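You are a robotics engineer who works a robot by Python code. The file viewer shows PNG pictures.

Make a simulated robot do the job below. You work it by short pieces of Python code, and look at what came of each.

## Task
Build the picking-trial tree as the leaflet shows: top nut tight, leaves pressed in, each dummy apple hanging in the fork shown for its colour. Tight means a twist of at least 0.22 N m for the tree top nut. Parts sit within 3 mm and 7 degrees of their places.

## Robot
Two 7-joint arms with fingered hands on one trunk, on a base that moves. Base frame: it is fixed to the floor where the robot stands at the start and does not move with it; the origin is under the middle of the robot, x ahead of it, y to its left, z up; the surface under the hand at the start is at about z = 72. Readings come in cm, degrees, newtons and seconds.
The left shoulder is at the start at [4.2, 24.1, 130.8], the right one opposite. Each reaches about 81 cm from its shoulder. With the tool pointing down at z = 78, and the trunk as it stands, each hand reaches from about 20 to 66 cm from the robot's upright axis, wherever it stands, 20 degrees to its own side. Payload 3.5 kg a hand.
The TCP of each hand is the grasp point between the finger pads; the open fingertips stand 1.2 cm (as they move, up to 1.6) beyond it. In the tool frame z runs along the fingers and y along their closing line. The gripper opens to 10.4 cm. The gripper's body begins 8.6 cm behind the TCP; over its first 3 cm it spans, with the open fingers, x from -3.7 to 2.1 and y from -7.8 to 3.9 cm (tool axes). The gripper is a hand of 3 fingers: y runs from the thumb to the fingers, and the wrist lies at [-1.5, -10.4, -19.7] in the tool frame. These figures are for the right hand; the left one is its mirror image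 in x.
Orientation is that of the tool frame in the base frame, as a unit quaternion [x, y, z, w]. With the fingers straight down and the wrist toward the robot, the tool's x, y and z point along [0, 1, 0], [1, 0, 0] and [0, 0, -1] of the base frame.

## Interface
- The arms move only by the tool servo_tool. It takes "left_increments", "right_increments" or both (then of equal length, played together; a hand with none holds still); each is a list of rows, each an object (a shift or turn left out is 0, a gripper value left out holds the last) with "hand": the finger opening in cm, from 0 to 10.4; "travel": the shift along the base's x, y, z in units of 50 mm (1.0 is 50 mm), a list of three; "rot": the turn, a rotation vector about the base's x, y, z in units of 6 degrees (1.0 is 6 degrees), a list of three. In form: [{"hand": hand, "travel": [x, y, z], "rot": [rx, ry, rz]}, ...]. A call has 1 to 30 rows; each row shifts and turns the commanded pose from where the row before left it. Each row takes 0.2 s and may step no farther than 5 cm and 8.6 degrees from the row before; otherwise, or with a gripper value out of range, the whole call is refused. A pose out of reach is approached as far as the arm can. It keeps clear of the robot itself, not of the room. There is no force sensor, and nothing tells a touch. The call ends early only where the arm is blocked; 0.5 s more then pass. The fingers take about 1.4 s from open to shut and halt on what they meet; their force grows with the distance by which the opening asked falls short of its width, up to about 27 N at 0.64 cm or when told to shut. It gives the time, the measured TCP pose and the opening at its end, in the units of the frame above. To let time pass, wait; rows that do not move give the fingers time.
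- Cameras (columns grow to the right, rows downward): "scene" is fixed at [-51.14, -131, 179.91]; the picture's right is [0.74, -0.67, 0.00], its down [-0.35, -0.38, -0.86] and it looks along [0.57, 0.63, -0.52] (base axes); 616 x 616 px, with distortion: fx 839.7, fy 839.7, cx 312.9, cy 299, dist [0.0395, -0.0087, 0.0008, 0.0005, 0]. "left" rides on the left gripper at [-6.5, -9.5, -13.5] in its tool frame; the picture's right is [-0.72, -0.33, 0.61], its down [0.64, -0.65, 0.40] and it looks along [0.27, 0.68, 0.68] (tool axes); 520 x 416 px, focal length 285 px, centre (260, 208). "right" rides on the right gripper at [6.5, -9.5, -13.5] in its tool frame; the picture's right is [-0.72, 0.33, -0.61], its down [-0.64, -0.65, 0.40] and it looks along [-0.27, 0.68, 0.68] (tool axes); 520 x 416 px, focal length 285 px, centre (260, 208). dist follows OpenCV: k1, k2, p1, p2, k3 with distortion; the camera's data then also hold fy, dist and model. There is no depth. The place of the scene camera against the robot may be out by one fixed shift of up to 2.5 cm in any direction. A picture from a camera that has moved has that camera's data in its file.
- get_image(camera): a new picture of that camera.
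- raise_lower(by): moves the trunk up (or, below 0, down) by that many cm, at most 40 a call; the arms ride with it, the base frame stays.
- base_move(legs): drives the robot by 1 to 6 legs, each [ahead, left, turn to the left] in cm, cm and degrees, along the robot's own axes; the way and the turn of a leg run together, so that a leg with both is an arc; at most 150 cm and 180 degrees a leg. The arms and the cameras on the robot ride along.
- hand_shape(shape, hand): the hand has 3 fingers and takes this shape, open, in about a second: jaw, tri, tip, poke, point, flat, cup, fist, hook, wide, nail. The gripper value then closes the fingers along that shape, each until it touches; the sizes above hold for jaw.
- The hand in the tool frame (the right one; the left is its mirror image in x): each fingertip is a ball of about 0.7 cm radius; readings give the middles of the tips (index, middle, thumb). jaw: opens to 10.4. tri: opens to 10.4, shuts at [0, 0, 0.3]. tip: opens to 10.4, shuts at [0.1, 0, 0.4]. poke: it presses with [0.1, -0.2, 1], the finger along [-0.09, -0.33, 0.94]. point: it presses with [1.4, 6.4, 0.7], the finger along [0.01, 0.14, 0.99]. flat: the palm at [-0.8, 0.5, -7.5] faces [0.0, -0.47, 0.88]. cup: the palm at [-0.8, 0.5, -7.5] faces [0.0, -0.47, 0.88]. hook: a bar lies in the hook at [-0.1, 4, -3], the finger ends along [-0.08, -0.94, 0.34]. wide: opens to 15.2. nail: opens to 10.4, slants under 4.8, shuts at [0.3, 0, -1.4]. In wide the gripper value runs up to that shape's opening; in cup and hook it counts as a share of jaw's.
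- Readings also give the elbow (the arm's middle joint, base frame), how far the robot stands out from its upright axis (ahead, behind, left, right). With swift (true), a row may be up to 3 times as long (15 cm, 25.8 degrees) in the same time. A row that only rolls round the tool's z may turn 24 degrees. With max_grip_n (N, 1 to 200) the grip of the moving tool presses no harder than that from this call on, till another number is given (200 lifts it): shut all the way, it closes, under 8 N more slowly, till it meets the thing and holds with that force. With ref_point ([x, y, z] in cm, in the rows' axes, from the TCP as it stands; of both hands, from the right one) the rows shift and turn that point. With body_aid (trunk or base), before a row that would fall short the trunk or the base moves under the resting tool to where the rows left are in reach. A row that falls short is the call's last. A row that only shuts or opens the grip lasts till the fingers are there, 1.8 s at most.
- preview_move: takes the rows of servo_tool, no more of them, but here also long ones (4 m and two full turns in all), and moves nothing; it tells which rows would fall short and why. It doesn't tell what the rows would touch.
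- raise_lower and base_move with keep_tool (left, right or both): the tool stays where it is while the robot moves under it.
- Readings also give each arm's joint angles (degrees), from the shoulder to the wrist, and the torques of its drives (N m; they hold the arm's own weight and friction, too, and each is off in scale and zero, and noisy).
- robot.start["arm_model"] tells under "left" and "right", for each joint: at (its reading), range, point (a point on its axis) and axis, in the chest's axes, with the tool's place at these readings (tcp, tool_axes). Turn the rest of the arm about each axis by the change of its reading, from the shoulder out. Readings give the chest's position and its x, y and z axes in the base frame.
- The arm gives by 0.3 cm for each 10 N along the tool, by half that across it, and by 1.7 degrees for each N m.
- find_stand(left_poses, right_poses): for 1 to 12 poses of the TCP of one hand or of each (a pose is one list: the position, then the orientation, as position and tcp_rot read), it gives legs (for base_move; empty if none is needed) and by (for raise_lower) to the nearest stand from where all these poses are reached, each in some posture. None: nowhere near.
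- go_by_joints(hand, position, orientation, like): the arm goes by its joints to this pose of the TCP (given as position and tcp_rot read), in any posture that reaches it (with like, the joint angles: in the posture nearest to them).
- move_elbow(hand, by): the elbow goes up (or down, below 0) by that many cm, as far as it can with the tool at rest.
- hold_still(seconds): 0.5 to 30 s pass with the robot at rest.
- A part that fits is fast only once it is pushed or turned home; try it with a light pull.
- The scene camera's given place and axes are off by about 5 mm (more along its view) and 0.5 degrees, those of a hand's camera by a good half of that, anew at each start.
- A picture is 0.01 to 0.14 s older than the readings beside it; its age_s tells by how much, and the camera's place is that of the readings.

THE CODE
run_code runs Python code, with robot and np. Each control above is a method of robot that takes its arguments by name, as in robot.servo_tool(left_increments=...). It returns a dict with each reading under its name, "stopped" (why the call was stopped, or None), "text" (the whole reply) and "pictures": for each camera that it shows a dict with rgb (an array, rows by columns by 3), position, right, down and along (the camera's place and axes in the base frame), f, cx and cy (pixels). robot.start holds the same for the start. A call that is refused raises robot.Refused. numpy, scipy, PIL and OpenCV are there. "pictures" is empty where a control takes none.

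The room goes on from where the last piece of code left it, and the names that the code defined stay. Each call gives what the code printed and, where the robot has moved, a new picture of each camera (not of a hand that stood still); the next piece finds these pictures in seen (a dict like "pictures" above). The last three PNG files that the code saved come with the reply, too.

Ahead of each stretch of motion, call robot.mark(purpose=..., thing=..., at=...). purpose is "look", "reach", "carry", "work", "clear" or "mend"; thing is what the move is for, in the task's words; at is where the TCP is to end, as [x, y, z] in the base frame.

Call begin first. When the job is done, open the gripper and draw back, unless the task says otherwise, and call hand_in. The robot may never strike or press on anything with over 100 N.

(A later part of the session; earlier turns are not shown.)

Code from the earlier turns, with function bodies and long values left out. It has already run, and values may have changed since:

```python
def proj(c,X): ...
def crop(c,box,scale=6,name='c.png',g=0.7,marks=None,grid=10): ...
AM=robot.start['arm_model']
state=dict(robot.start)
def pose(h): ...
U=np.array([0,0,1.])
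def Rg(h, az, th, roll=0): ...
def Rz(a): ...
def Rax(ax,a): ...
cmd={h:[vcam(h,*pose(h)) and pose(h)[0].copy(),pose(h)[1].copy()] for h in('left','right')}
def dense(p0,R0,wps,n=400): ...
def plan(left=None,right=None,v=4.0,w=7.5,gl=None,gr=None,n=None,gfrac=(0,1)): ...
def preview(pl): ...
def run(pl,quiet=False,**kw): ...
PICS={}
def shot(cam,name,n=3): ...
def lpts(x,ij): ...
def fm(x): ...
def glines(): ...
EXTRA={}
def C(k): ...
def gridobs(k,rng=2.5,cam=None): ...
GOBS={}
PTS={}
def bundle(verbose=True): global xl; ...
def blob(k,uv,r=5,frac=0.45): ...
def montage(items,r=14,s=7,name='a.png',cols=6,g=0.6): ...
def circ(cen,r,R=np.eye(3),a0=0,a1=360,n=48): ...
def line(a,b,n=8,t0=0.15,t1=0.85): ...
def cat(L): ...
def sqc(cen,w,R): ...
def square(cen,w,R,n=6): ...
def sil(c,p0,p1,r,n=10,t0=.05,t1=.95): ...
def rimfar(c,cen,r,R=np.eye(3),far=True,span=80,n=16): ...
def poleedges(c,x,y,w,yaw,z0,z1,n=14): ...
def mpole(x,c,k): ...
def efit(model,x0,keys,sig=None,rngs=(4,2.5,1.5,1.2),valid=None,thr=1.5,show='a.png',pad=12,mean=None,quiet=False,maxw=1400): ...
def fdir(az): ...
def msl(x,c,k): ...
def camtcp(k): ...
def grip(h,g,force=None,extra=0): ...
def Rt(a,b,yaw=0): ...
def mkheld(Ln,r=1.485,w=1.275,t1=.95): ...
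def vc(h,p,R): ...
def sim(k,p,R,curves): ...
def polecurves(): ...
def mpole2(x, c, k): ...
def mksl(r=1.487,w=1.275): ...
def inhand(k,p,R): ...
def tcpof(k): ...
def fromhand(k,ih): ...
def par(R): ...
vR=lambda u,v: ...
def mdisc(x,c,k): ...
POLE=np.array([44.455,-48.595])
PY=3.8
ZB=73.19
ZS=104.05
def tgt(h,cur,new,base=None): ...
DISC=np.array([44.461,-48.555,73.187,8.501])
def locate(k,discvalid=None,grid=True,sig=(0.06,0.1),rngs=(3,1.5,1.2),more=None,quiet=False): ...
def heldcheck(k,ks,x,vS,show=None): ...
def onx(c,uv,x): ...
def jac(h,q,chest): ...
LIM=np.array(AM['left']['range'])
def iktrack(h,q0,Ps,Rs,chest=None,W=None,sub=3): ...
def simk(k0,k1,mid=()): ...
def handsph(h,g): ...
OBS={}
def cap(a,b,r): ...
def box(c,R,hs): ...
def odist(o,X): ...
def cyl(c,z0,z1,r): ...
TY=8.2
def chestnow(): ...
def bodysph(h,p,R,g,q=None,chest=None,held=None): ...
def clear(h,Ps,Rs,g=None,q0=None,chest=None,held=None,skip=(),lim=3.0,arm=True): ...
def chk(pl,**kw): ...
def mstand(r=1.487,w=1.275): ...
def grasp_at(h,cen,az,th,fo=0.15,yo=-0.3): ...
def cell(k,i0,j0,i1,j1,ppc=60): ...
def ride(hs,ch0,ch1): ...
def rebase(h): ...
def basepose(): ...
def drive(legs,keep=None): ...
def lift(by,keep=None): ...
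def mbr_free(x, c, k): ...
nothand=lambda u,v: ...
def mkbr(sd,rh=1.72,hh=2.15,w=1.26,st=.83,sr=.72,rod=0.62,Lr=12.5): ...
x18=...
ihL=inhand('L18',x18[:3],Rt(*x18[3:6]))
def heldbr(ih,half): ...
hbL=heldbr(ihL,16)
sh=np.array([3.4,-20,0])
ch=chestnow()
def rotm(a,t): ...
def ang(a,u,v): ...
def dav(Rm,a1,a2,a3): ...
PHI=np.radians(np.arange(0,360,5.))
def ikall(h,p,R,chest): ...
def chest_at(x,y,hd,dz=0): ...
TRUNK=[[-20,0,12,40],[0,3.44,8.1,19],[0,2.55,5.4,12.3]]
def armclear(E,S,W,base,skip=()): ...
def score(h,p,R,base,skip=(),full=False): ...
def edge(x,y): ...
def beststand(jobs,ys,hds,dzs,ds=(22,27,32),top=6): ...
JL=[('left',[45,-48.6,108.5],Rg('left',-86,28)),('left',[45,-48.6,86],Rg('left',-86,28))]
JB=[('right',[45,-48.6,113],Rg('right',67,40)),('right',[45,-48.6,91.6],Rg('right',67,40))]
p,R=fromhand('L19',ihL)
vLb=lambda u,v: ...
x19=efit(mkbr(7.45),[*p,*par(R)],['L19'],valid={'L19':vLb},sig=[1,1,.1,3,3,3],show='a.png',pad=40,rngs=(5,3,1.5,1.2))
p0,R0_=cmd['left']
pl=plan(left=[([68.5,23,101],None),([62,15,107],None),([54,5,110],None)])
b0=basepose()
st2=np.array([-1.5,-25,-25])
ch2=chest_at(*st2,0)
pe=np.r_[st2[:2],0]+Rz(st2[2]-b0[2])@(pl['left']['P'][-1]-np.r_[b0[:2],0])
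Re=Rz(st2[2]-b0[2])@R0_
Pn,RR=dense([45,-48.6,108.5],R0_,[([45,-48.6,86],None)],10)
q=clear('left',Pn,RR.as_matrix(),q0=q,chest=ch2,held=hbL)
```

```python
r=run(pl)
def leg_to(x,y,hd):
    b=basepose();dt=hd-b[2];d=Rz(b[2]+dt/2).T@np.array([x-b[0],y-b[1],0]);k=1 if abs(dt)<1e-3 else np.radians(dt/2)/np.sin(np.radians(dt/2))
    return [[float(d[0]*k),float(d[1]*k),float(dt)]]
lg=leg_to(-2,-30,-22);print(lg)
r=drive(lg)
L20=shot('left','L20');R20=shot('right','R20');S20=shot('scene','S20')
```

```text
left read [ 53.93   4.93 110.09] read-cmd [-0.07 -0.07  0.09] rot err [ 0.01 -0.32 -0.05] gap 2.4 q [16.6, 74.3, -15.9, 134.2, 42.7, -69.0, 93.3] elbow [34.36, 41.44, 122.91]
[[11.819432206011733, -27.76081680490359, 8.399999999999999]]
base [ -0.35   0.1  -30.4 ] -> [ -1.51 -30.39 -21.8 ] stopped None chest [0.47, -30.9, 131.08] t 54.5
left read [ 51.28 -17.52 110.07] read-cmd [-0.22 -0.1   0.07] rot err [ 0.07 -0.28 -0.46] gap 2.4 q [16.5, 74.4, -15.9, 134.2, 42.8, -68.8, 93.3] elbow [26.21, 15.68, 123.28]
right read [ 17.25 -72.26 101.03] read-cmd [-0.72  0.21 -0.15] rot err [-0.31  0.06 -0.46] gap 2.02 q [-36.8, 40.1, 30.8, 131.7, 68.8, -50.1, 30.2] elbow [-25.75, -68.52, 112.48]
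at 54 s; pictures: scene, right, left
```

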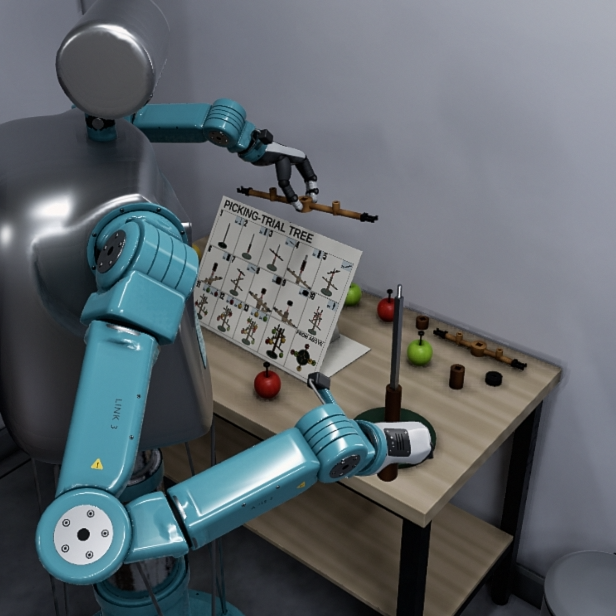

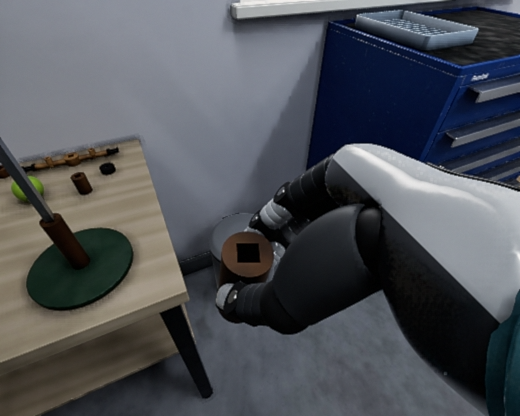

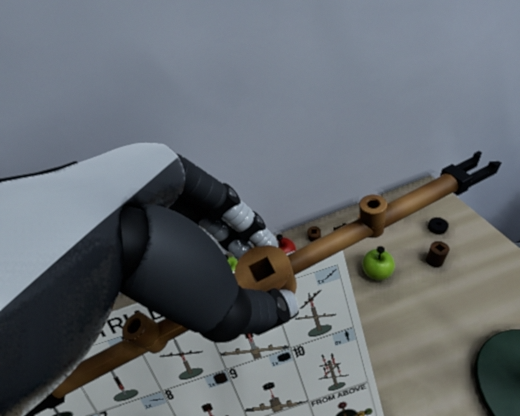

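```python
rebase('left');rebase('right')
locate('L20',rngs=(4,2,1.2));GOBS['L20']=gridobs('L20',1.2)
for k,dv in(('R14',None),('R13',None)): GOBS[k]=gridobs(k,1.5)
PTS['slC']['obs']['L20']=blob('L20',proj(C('L20'),PTS['slC']['X']),3.5);PTS['slD']['obs']['L20']=blob('L20',proj(C('L20'),PTS['slD']['X']),3);PTS['greenknob']['obs']['L20']=blob('L20',proj(C('L20'),PTS['greenknob']['X']),3.5)
PTS['hubL']={'obs':{k:blob(k,proj(C(k),[69.5,22.65,74.13]),r_) for k,r_ in(('L1',4.5),('L15',9),('L16',12))}}
PTS['sockL']={'obs':{k:blob(k,proj(C(k),[69.87,15.2,74.95]),r_) for k,r_ in(('L1',2.5),('L15',4),('L16',6.5))}}
SIGP=[0.05,0.08];bundle()
montage([(k,PTS[n_]['obs'][k],n_) for n_,k in(('slC','L20'),('slD','L20'),('greenknob','L20'),('sockL','L15'),('sockL','L16'),('hubL','L15'))],name='b.png')
p,R=fromhand('L20',inhand('L19',x19[:3],Rt(*x19[3:])));print(p,par(R))
vLb2=lambda u,v:vLb(u,v)|((u<150)&(v>325))
x20=efit(mkbr(7.45),[*p,*par(R)],['L20','S20'],valid={'L20':vLb2,'S20':lambda u,v:(u<290)|(u>318)},sig=[1,1,.3,3,3,3],show='a.png',pad=20,rngs=(4,2,1.5,1.2))
```

```text
locate L20 [ 0.1   0.07 -0.06  0.14 -0.13  0.02] [115] med 0.11
leaflet [54.7  15.78 95.77 -1.64  1.51 -0.87  8.03  8.74]
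left [ 0.2  -0.05  0.16 -0.23 -0.13 -0.37] sd [0.07 0.08 0.1  0.08 0.08 0.07]
right [ 0.13 -0.08 -0.26  0.25  0.    0.07] sd [0.07 0.08 0.1  0.09 0.06 0.06]
scene [-0.14  0.58  1.37 -0.08 -0.39 -0.58] sd [0.3  0.36 0.25 0.11 0.09 0.08]
  L0 [ 0.02 -0.05  0.05  0.01  0.04 -0.01]
  L1 [-0.04  0.03 -0.02 -0.02 -0.01 -0.07]
  L15 [ 0.04 -0.01 -0.01 -0.01 -0.07  0.03]
  L16 [-0.03 -0.01  0.01 -0.02  0.03 -0.  ]
  L20 [ 0.02  0.04 -0.02  0.02 -0.01  0.01]
  R0 [-0.01 -0.03 -0.04 -0.11 -0.06  0.03]
  R1 [0.01 0.04 0.04 0.05 0.12 0.07]
  R12 [ 0.02  0.05 -0.05  0.1   0.01 -0.08]
  R13 [-0.06 -0.01  0.08 -0.01 -0.02  0.02]
  R14 [ 0.03 -0.   -0.   -0.02 -0.06  0.02]
  R2 [ 0.06 -0.03 -0.05  0.02  0.    0.02]
  R4 [-0.05 -0.03  0.01 -0.01 -0.   -0.07]
{'R0': (188, 0.29), 'R1': (261, 0.71), 'L0': (275, 0.4), 'S1': (226, 0.27), 'L1': (60, 0.41), 'R2': (147, 0.67), 'R4': (158, 0.29), 'R12': (210, 0.73), 'L20': (115, 0.4), 'R14': (63, 0.15), 'R13': (129, 0.61), 'redknob': (4, 0.34), 'greenknob': (8, 0.66), 'yelknob': (6, 0.23), 'hubM': (6, 0.39), 'slC': (8, 0.38), 'yel2': (4, 0.63), 'slA': (4, 0.31), 'TR': (4, 0.36), 'BR': (4, 0.37), 'slD': (6, 0.18), 'red2': (4, 0.27), 'hubL': (6, 0.35), 'sockL': (6, 0.26), 'prior': (19, 0.77), 'noise': (72, 0.66)}
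redknob [ 36.4  -21.48  79.67]
greenknob [ 68.11 -35.12  79.55]
yelknob [58.21 36.01 79.54]
hubM [46.86 24.04 74.12]
slC [ 67.44 -46.    76.42]
yel2 [37.93 31.27 79.56]
slA [31.93 -2.52 82.96]
TR [ 59.93 -25.12  98.39]
BR [ 44.85 -26.41  72.46]
slD [ 79.62 -26.11  74.05]
red2 [ 76.42 -18.34  79.41]
hubL [69.47 22.74 74.19]
sockL [69.87 15.27 74.98]
[ 50.83 -17.43 110.31] [np.float64(-1.7481691223720999), np.float64(-0.11931244917093264), np.float64(-77.56294552384504)]
fit [50.735, -17.362, 110.359, -2.817, -0.595, -76.454] sd [0.009, 0.005, 0.012, 0.11, 0.295, 0.065] {'L20': (82, 0.19), 'S20': (58, 0.18)}
at 54 s; pictures: b.png, a.png
```

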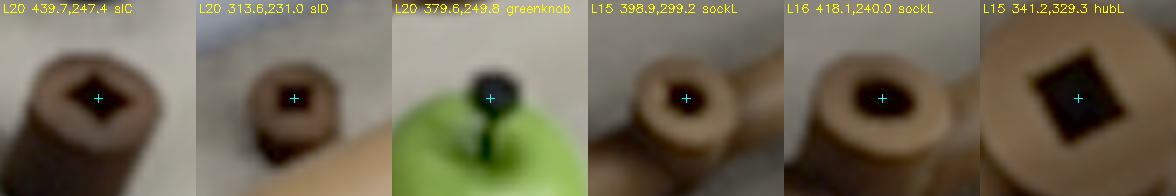

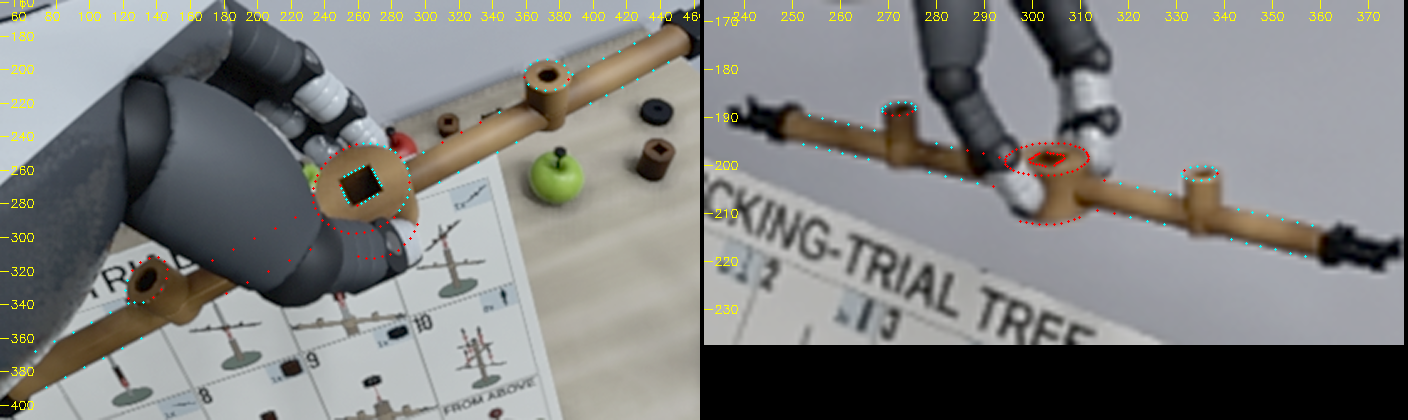

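```python
def refit_tree():
    global DISC,POLE,PY,ZS,ZB
    DISC=efit(mdisc,DISC+[.15,.1,0,0],['S4','R4','R0'],valid={'R0':lambda u,v:((v<300)&(u<255)&(u>228))|((v>385)&(u>238))|((u>285)&(v>345)),'R4':lambda u,v:(u<250)|(u>269)},show=None,rngs=(2,1.5,1))
    EXTRA['R9']=np.zeros(6);locate('R9',lambda u,v:((u<215)|(u>275))&(v>335))
    def mp(x,c,k):
        if k=='R9':
            cs=sqc([x[0],x[1],0],x[2],Rz(x[3]));return cat([line(cs[i]+U*95,cs[i]+U*(x[4]-.5),14,0,1) for i in(1,2,3)]+[line(cs[1]+U*(x[4]-.08),cs[2]+U*(x[4]-.08),5,.2,.8)])
        return mpole2(x,c,k)
    xp=efit(mp,[DISC[0],DISC[1],1.2,PY,ZS],['S4','R0','R4','R9'],valid={'R0':lambda u,v:(u>328)&(u<388)},rngs=(2,1.5,1),show='b.png');return xp
xp=refit_tree()
def mbrS(x,c,k): return mkbr(*x[6:13])(x,c,k)
vL17=lambda u,v:(u>250)&(v<306)|((u>238)&(v<285)&(v>250))
xx=efit(mbrS,[69.6,22.75,74.15,0,0,-87.3,7.48,1.72,2.2,1.26,.8,.72,.62],['L17'],valid={'L17':lambda u,v:vL17(u,v)|((u<150)&(v>325))},sig=[1,1,.01,.05,.05,1,.03,.1,.1,.1,.05,.1,.1],show='a.png',rngs=(3,1.5,1.2))
```

```text
fit [44.693, -48.474, 73.244, 8.476] sd [0.009, 0.008, 0.011, 0.006] {'S4': (107, 0.12), 'R4': (51, 0.09), 'R0': (46, 0.13)}
locate R9 [-0.04  0.02 -0.06  0.09 -0.01  0.01] [56, 35] med 0.09
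fit [44.686, -48.522, 1.16, 5.064, 104.046] sd [0.008, 0.004, 0.005, 0.287, 0.008] {'S4': (60, 0.12), 'R0': (24, 0.23), 'R4': (28, 0.31), 'R9': (46, 0.19)}
fit [69.674, 22.731, 74.151, 0.003, 0.002, -87.14, 7.497, 1.704, 2.138, 1.253, 0.797, 0.736, 0.64] sd [0.008, 0.004, 0.01, 0.049, 0.05, 0.042, 0.013, 0.004, 0.021, 0.009, 0.015, 0.007, 0.005] {'L17': (106, 0.11)}
at 54 s; pictures: b.png, a.png
```

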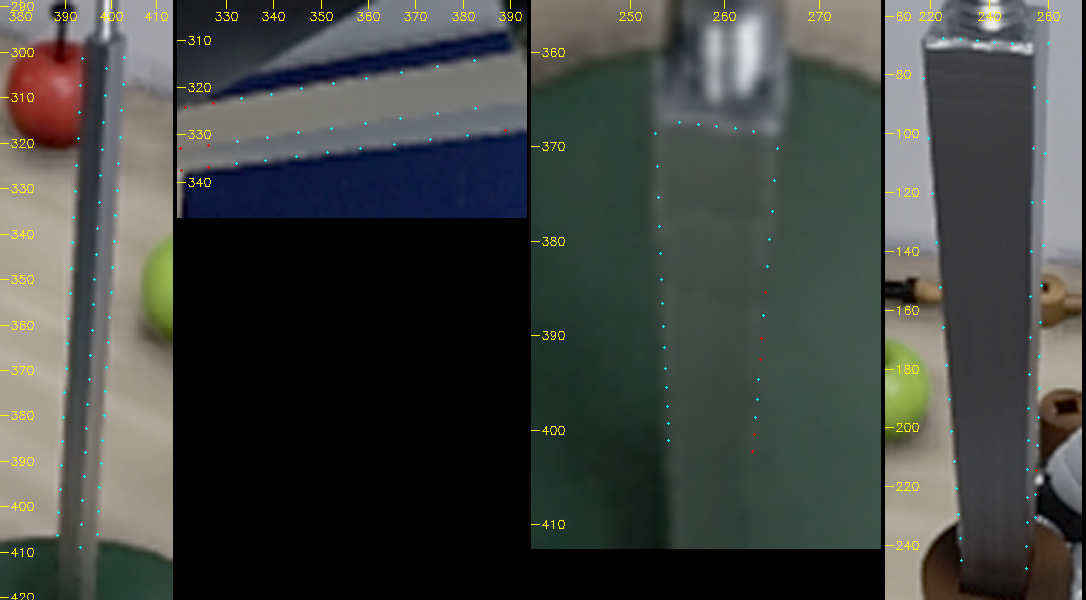

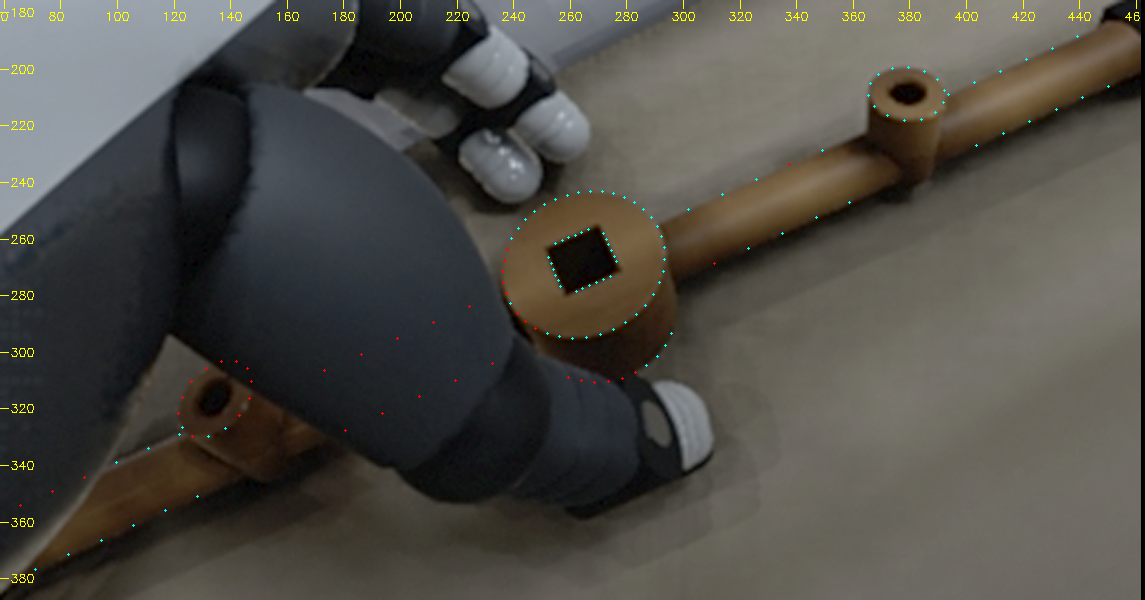

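```python
POLE=np.array([44.69,-48.51]);PY=4.7;ZB=73.24
OBS['pole']=cap([*POLE,73],[*POLE,105.9],.85);OBS['disc']=cyl(POLE,71.9,73.2,8.5);OBS['trunk']=cyl(POLE,73,84.2,1.5)
def BRM(sd,Lr): return mkbr(sd,1.704,2.17,1.255,.8,.736,.64,Lr)
x20=efit(BRM(7.5,12.5),x20,['L20','S20'],valid={'L20':vLb2,'S20':lambda u,v:(u<290)|(u>318)},sig=[1,1,.3,3,3,3],show=None,rngs=(3,2,1.5,1.2))
cur=(x20[:3].copy(),Rt(*x20[3:]))
w=tgt('left',cur,([POLE[0],POLE[1]+4,109.6],Rz(PY-90)),base=tcpof('L20'))
pl=plan(left=[w]);preview(pl);hbL=heldbr(inhand('L20',*cur),16);clear('left',pl['left']['P'],pl['left']['R'],held=hbL,g=2.4)
r=run(pl)
L21=shot('left','L21');S21=shot('scene','S21')
crop(L21,(220,220,400,416),4,'a.png');crop(S21,(320,200,470,330),7,'b.png')
```

```text
fit [50.764, -17.365, 110.328, -2.626, -1.097, -76.425] sd [0.009, 0.005, 0.013, 0.11, 0.255, 0.066] {'L20': (83, 0.19), 'S20': (62, 0.25)}
every row is in reach
left fingertips at the last pose, as now bent (base frame): [[46.6, -45.4, 108.9], [46.9, -43.8, 108.2], [42.6, -44.9, 108.8]]
left clearances {('pole', 'held'): (0.8, 9)} end q [  52.   19.  -53.  117.   18. -101.   93.] max ik err 0.0 elbow [ 35.37 -10.91 112.68]
left read [ 44.99 -44.83 109.04] read-cmd [-0.07 -0.12 -0.07] rot err [-0.23  0.16  0.05] gap 2.4 q [51.2, 18.8, -53.2, 117.8, 17.5, -101.2, 92.9] elbow [35.26, -10.87, 112.3]
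at 57 s; pictures: scene, left, a.png, b.png
```

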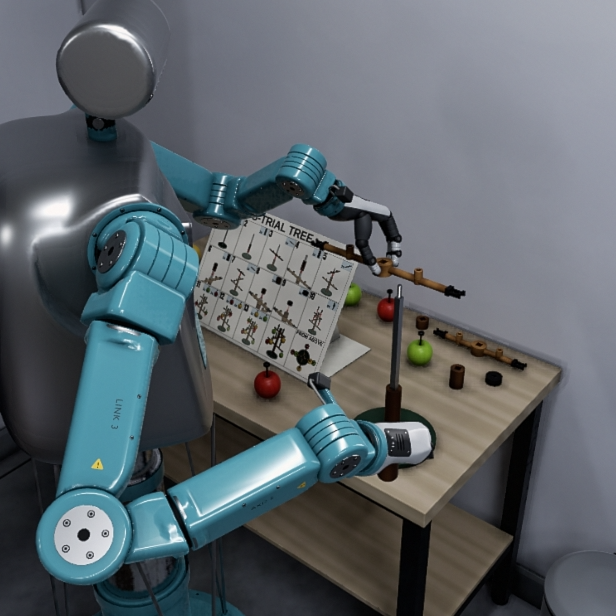

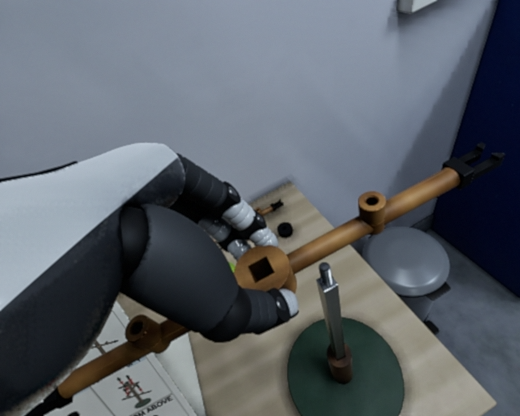

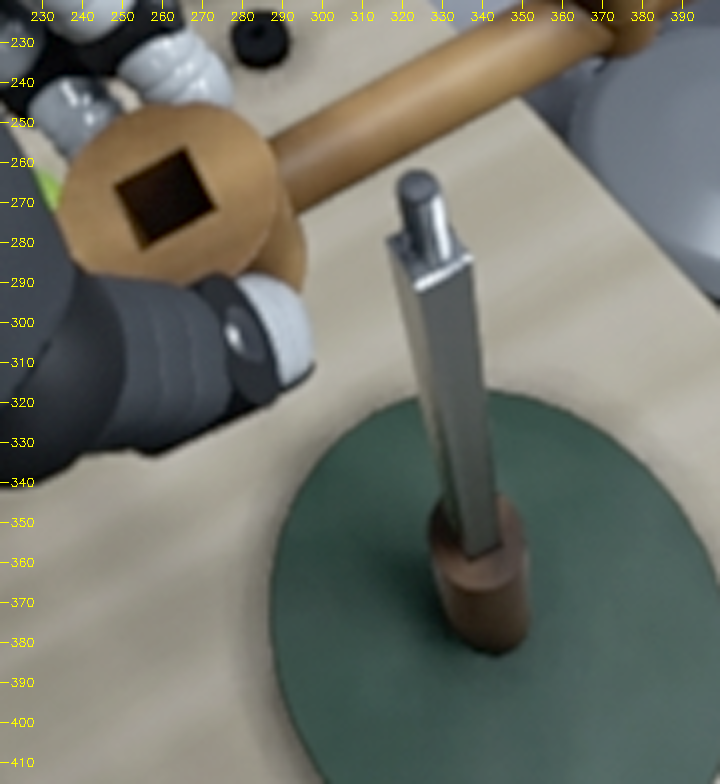

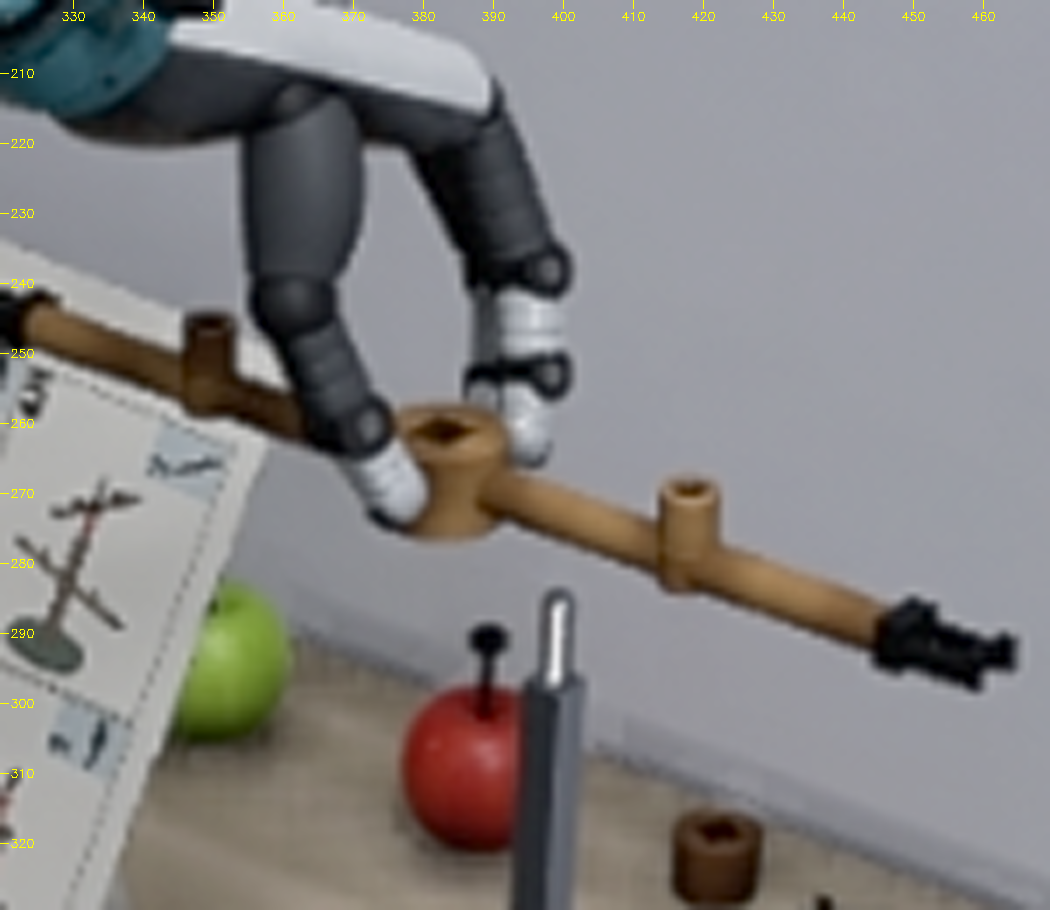

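```python
def polemore(vf,z0=88,w=1.17,top=True):
    def more(c):
        L=[(poleedges(c,POLE[0],POLE[1],w,PY,z0,ZS-.5,16),vf)]
        if top: L.append((square([*POLE,ZS-.03],w,Rz(PY),5),vf))
        return L
    return more
def overlay(k,curves,box,scale=5,name='a.png',g=.7):
    c=C(k);return crop(PICS[k],box,scale,name,g=g,marks=[proj(c,q) for q in curves])
locate('L21',lambda u,v:(u<322)|(u>346),more=polemore(lambda u,v:(v>278)),sig=(.15,.2))
def mp3(x,c,k):
    L=[poleedges(c,x[0],x[1],x[2],x[3],88,x[4]-.5,16)]
    if k[0]!='S': L.append(square([x[0],x[1],x[4]-.03],x[2],Rz(x[3]),5))
    return cat(L)
xp=efit(mp3,[*POLE,1.17,PY,ZS],['L21','S21'],valid={'L21':lambda u,v:v>278},rngs=(1.5,1.2,1),show='b.png')
p,R=fromhand('L21',inhand('L20',*cur));print(p,par(R))
x21=efit(BRM(7.5,12.5),[*p,*par(R)],['L21','S21'],valid={'L21':vLb2,'S21':lambda u,v:(u<356)|(u>381)},sig=[1,1,.3,3,3,3],show='a.png',pad=12,rngs=(3,2,1.5,1.2))
x=efit(BRM(7.5,12.5),x21,['L21'],valid={'L21':vLb2},sig=[1,1,.3,3,3,3],show=None,rngs=(1.5,1.2))
```

```text
locate L21 [ 0.11  0.02 -0.01  0.01 -0.07 -0.06] [34, 74, 42, 10] med 0.11
fit [44.729, -48.51, 1.135, 5.35, 103.914] sd [0.011, 0.006, 0.008, 0.609, 0.038] {'L21': (53, 0.11), 'S21': (48, 0.08)}
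[ 44.51 -44.72 109.42] [np.float64(-0.07425834563198154), np.float64(0.06581392217495657), np.float64(-85.15469305709989)]
fit [44.516, -44.658, 109.432, -2.732, 0.502, -85.411] sd [0.008, 0.005, 0.011, 0.098, 0.267, 0.068] {'L21': (84, 0.23), 'S21': (98, 0.19)}
fit [44.576, -44.664, 109.329, -2.885, 0.468, -85.467] sd [0.01, 0.005, 0.014, 0.146, 0.269, 0.093] {'L21': (86, 0.16)}
at 57 s; pictures: b.png, a.png
```

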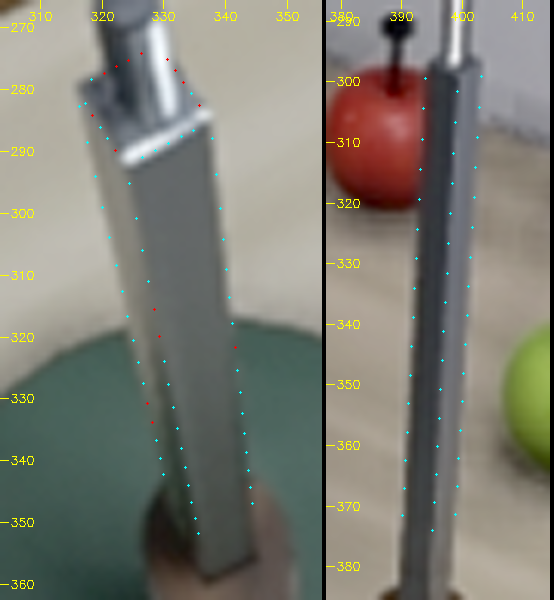

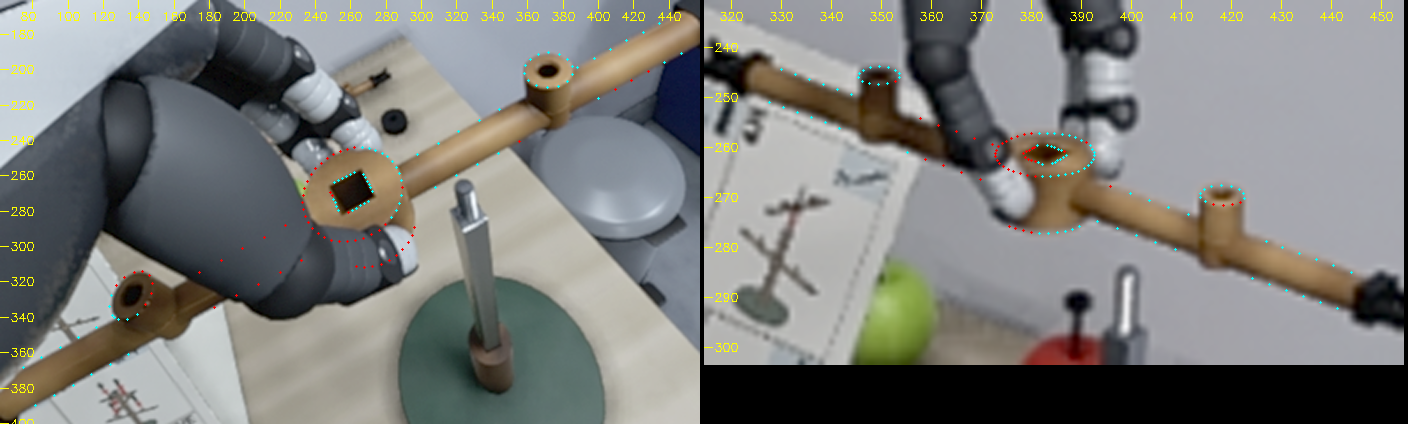

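```python
POLE=np.array([44.71,-48.51]);PY=5.0;ZS=104.0
def botof(x,h=2.17): R=Rt(*x[3:6]);return (np.array(x[:3])-h*R[:,2],R)
xm=(x21+x)/2;cur=botof(xm)
w=tgt('left',cur,([*POLE,107.0],Rt(-1.2,0,PY-90)))
r=run(plan(left=[w],v=1.5))
L22=shot('left','L22');S22=shot('scene','S22')
locate('L22',lambda u,v:((u<280)&(v>345))|(u>320),more=polemore(lambda u,v:(v>322),top=False),sig=(.12,.2))
p,R=fromhand('L22',inhand('L21',xm[:3],Rt(*xm[3:])));print(p,par(R))
x22=efit(BRM(7.5,12.5),[*p,*par(R)],['L22','S22'],valid={'L22':vLb2,'S22':lambda u,v:((u<372)|(u>397))&~((u<403)&(v>283))},sig=[1,1,.3,3,3,3],show='a.png',pad=12,rngs=(3,2,1.5,1.2))
x=efit(BRM(7.5,12.5),x22,['L22'],valid={'L22':vLb2},sig=[1,1,.3,3,3,3],show=None,rngs=(1.5,1.2));print(botof(x22)[0],botof(x)[0])
```

```text
left read [ 45.26 -48.51 108.87] read-cmd [ 0.04 -0.01 -0.03] rot err [-0.17 -0.06  0.1 ] gap 2.4 q [54.3, 11.8, -56.0, 109.3, 14.6, -101.4, 92.7] elbow [35.29, -14.85, 113.51]
locate L22 [0.16 0.07 0.09 0.03 0.05 0.01] [22, 57, 34] med 0.1
[ 44.74 -48.42 109.19] [np.float64(-1.1315929910603313), np.float64(-0.13257545278231797), np.float64(-84.93199747634335)]
fit [44.702, -48.409, 109.249, -1.042, -0.077, -84.636] sd [0.008, 0.005, 0.011, 0.104, 0.268, 0.072] {'L22': (81, 0.25), 'S22': (94, 0.17)}
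fit [44.753, -48.411, 109.158, -1.142, -0.102, -84.669] sd [0.01, 0.005, 0.013, 0.137, 0.299, 0.09] {'L22': (84, 0.16)}
[ 44.7  -48.45 107.08] [ 44.76 -48.45 106.99]
at 58 s; pictures: scene, left, a.png
```

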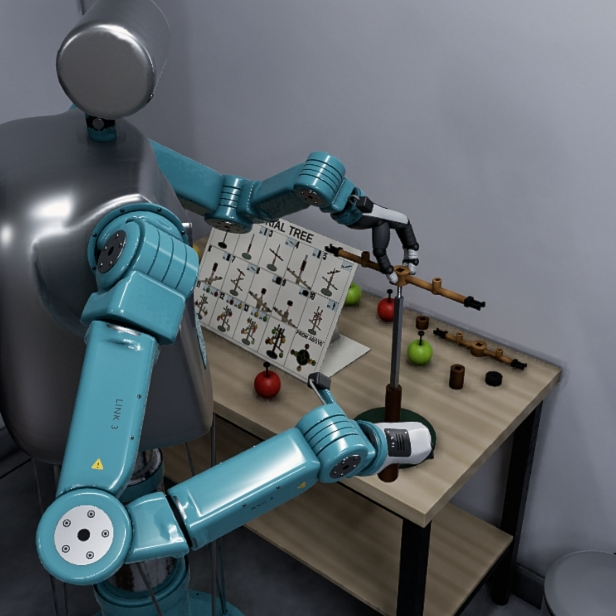

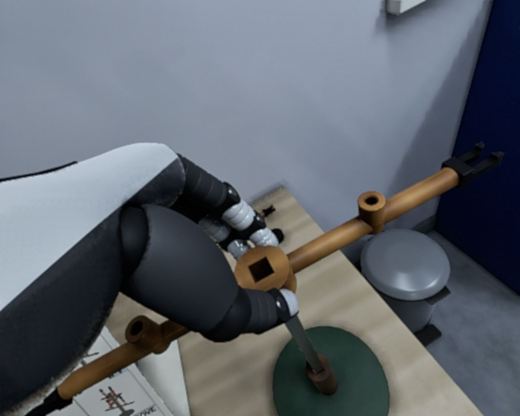

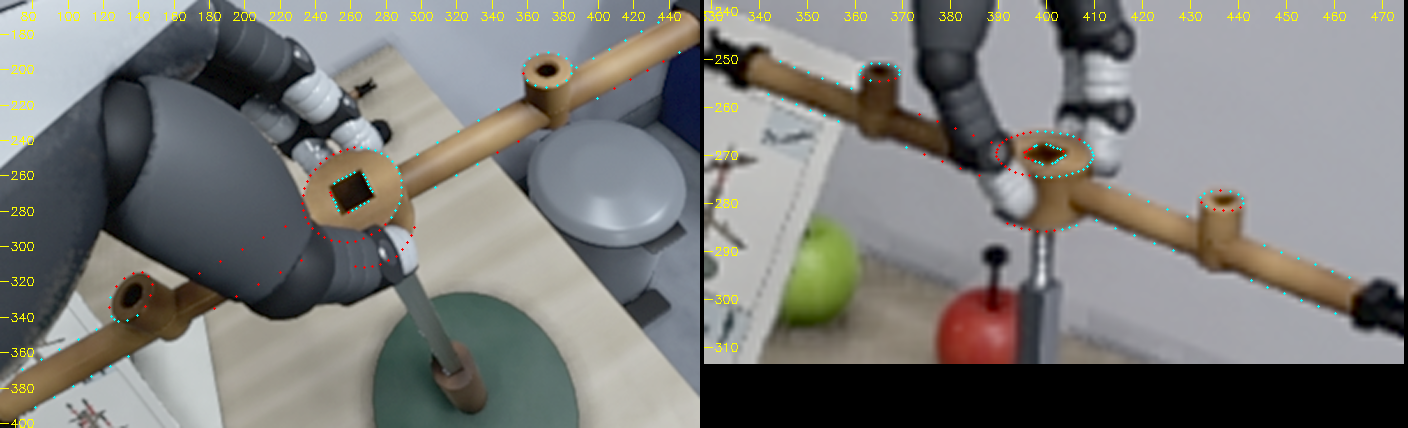

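```python
xm=(x22+x)/2;cur=botof(xm)
r=run(plan(left=[tgt('left',cur,([*POLE,104.3],Rt(-0.6,0,PY-90)))],v=0.9))
def brcheck(k,ks,prev,kprev,model,vh,vs,dv,pv,show='a.png',z0=88):
    locate(k,dv,more=polemore(pv,z0=z0,top=False),sig=(.12,.2))
    p,R=fromhand(k,inhand(kprev,prev[:3],Rt(*prev[3:6])));print('pred',p,np.round(par(R),2))
    xa_=efit(model,[*p,*par(R)],[k,ks],valid={k:vh,ks:vs},sig=[1,1,.3,3,3,3],show=show,pad=12,rngs=(3,2,1.5,1.2)) if ks else np.array([*p,*par(R)])
    xb_=efit(model,xa_,[k],valid={k:vh},sig=[1,1,.3,3,3,3],show=None if ks else show,rngs=(3,1.5,1.2))
    xm=(xa_+xb_)/2 if ks else xb_;print('bottom',botof(xm)[0],'inhand',inhand(k,xm[:3],np.eye(3))[0],state[PICS[k]['cam']+'_joint torques']);return xm
L23=shot('left','L23');S23=shot('scene','S23')
nobore=lambda u,v:vLb2(u,v)&((u-260)**2+(v-268)**2>17**2)
x23=brcheck('L23','S23',xm,'L22',BRM(7.5,12.5),vLb2,lambda u,v:((u<372)|(u>404)),lambda u,v:((u<280)&(v>345))|(u>320),lambda u,v:v>322)
crop(L23,(225,235,305,305),10,'b.png')
```

```text
left read [ 45.33 -48.57 106.02] read-cmd [ 0.12  0.01 -0.15] rot err [ 0.08  0.01 -0.08] gap 2.47 q [51.8, 12.6, -57.5, 107.8, 12.8, -97.9, 92.6] elbow [34.59, -14.37, 112.0]
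locate L23 [ 0.08  0.01  0.04  0.1  -0.04  0.07] [19, 60, 26] med 0.1
pred [ 44.83 -48.34 106.49] [ -0.47   0.12 -85.16]
fit [44.821, -48.361, 106.478, 0.188, -0.752, -84.854] sd [0.007, 0.005, 0.01, 0.095, 0.245, 0.066] {'L23': (83, 0.12), 'S23': (68, 0.16)}
fit [44.829, -48.361, 106.466, 0.092, -0.716, -84.904] sd [0.009, 0.005, 0.012, 0.138, 0.252, 0.086] {'L23': (83, 0.13)}
bottom [ 44.85 -48.36 104.3 ] inhand [ 0.04 -0.34 -0.51] [11.88, -1.63, 4.21, 3.68, -0.62, 0.42, 0.1]
at 59 s; pictures: scene, left, a.png, b.png
```

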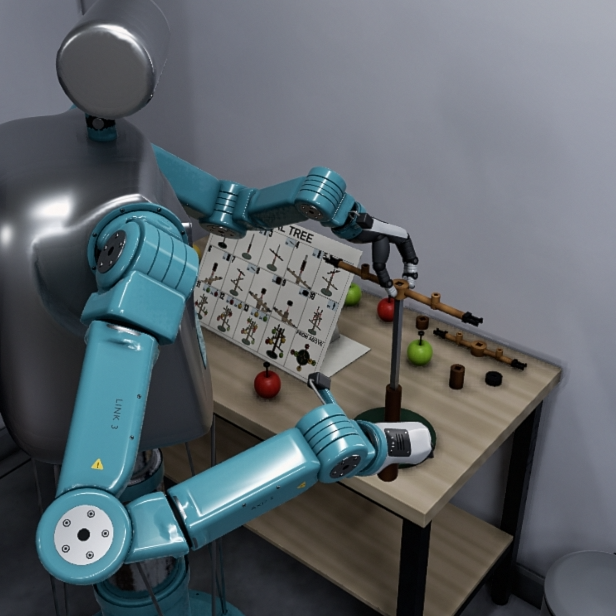

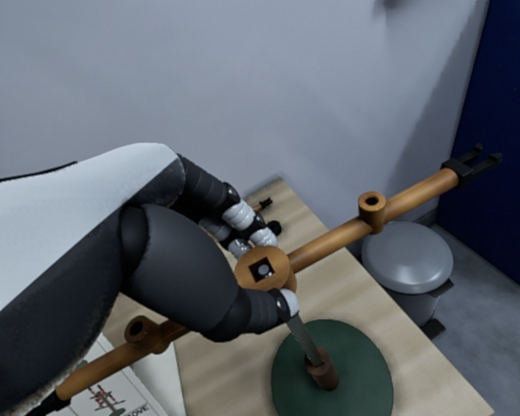

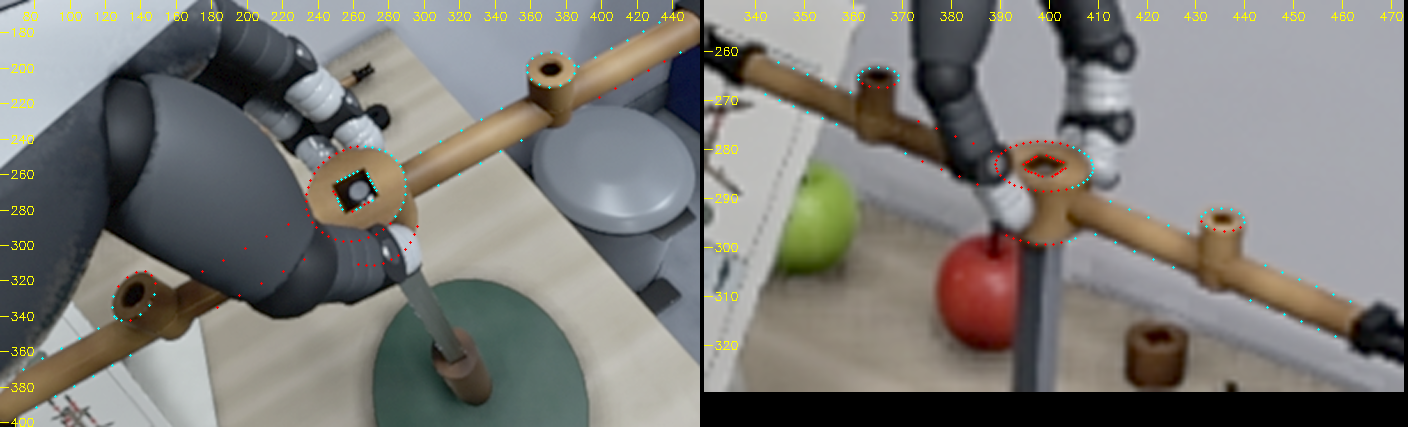

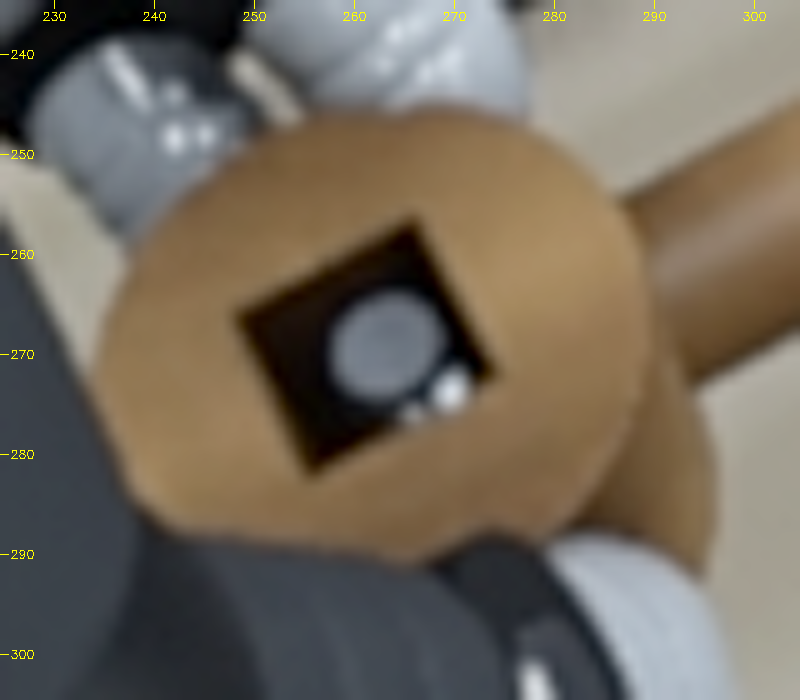

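```python
def mtip(x,c,k): return circ(x[:3],x[3],n=24)
crop(L21,(308,255,345,295),14,'b.png')
t0=efit(mtip,[*POLE,106.3,.3],['L21'],sig=[.01,.01,1,.05],rngs=(2.5,1.5,1),show='a.png')
t1=efit(mtip,[*POLE,t0[2],.3],['L23'],sig=[1,1,.01,.05],rngs=(3,1.5,1),show='c.png')
```

```text
fit [44.71, -48.51, 106.321, 0.353] sd [0.01, 0.007, 0.024, 0.006] {'L21': (20, 0.09)}
fit [44.865, -48.479, 106.321, 0.318] sd [0.009, 0.006, 0.01, 0.005] {'L23': (23, 0.07)}
at 59 s; pictures: b.png, a.png, c.png
```

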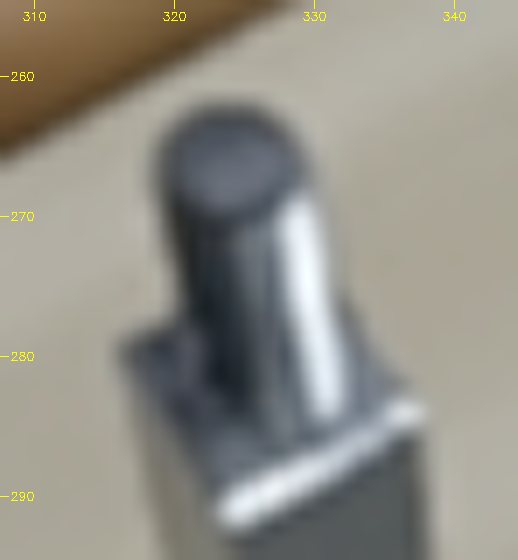

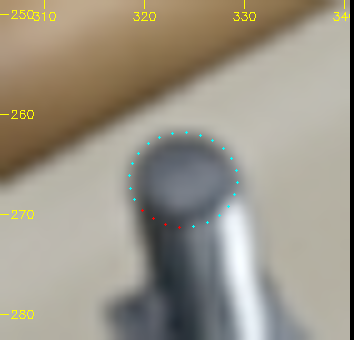

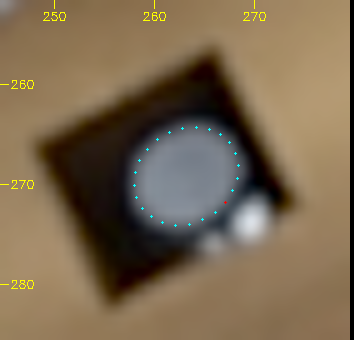

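```python
p0,R0_=cmd['left'];d=np.array([-0.06,-0.13,0])
r=run(plan(left=[(p0+d+[0,0,-0.15],R0_),(p0+d+[0,0,-0.9],R0_)],v=0.35))
L24=shot('left','L24');S24=shot('scene','S24')
x24=brcheck('L24','S24',x23,'L23',BRM(7.5,12.5),vLb2,lambda u,v:((u<372)|(u>404)),lambda u,v:((u<280)&(v>345))|(u>320),lambda u,v:v>322)
crop(L24,(225,235,305,305),8,'b.png')
```

```text
left read [ 45.16 -48.84 105.22] read-cmd [ 0.01 -0.13 -0.05] rot err [ 0.08  0.01 -0.08] gap 2.47 q [50.9, 12.5, -58.2, 106.9, 11.8, -96.6, 92.8] elbow [34.39, -14.08, 111.89]
locate L24 [ 0.07 -0.03 -0.13  0.08  0.1   0.07] [17, 59, 23] med 0.12
pred [ 44.74 -48.61 105.45] [  0.24  -0.85 -84.88]
fit [44.717, -48.615, 105.511, 1.512, -0.956, -84.841] sd [0.009, 0.005, 0.012, 0.114, 0.25, 0.075] {'L24': (80, 0.2), 'S24': (73, 0.31)}
fit [44.748, -48.616, 105.458, 1.508, -0.568, -84.828] sd [0.009, 0.005, 0.013, 0.139, 0.259, 0.087] {'L24': (84, 0.17)}
bottom [ 44.76 -48.56 103.32] inhand [ 0.02 -0.35 -0.54] [11.41, -2.15, 3.92, 3.62, -0.42, 0.55, 0.1]
at 61 s; pictures: scene, left, a.png, b.png
```

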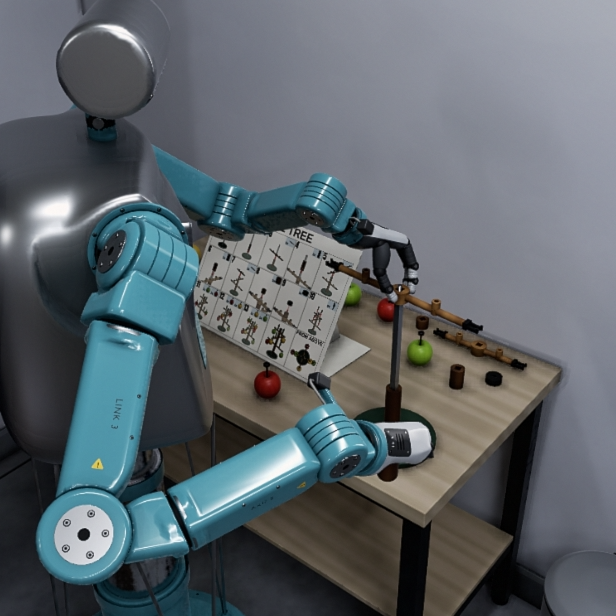

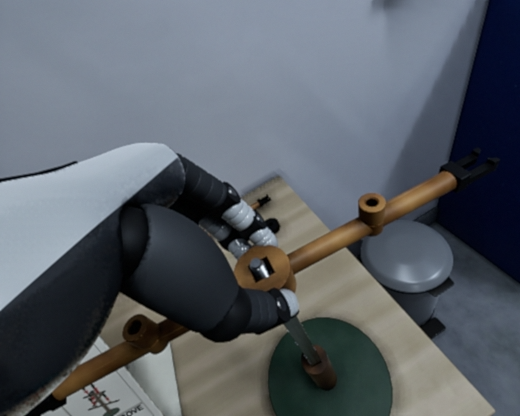

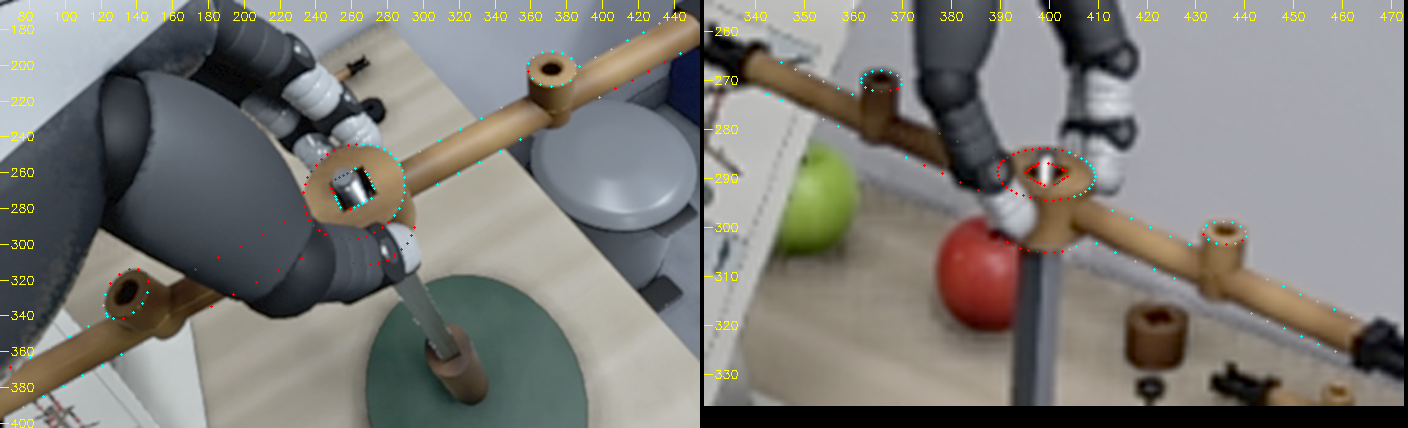

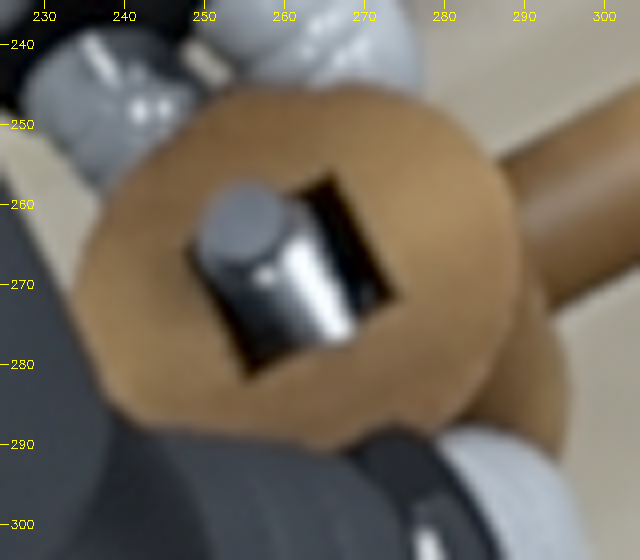

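```python
cur=botof(x24)
w1=tgt('left',cur,([*POLE,101.5],Rt(0,-0.4,PY-90)));w2=tgt('left',cur,([*POLE,ZB+11-0.05],Rt(0,-0.4,PY-90)))
pl=plan(left=[w1,w2],v=1.9);preview(pl);clear('left',pl['left']['P'],pl['left']['R'],held=hbL,g=2.6,skip=['trunk'])
r=run(pl)
L25=shot('left','L25');S25=shot('scene','S25')
x25=brcheck('L25',None,x24,'L24',BRM(7.5,12.5),lambda u,v:vLb2(u,v)&((u>272)|(u<150)),None,lambda u,v:(u>310)|(v>345),lambda u,v:(v<240)&(v>20),z0=90)
crop(S25,(320,330,470,430),7,'b.png')
```

```text
every row is in reach
left fingertips at the last pose, as now bent (base frame): [[46.7, -49.3, 85.9], [47.0, -47.7, 85.2], [42.7, -48.8, 85.8]]
left clearances {('pole', 'hand'): (-0.0, 1), ('pole', 'held'): (-1.9, 0)} end q [ 37.  13. -67.  85.  -3. -66. 102.] max ik err 0.0 elbow [ 29.13 -12.07 106.58]
left read [ 44.98 -48.71  86.17] read-cmd [-0.13 -0.1   0.02] rot err [ 0.1   0.07 -0.09] gap 2.47 q [37.2, 13.0, -67.2, 84.7, -2.3, -65.8, 102.1] elbow [29.08, -12.17, 106.86]
locate L25 [ 0.07  0.01 -0.04 -0.03 -0.21  0.16] [51, 3] med 0.14
pred [ 44.6  -48.42  86.61] [ -0.35  -0.26 -85.19]
fit [44.705, -48.372, 86.599, -0.717, -0.399, -84.918] sd [0.009, 0.009, 0.013, 0.176, 0.27, 0.107] {'L25': (60, 0.11)}
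bottom [ 44.72 -48.4   84.43] inhand [ 0.07 -0.24 -0.55] [7.9, -2.35, 2.17, 3.68, -0.01, -0.03, 0.01]
at 63 s; pictures: scene, left, a.png, b.png
```

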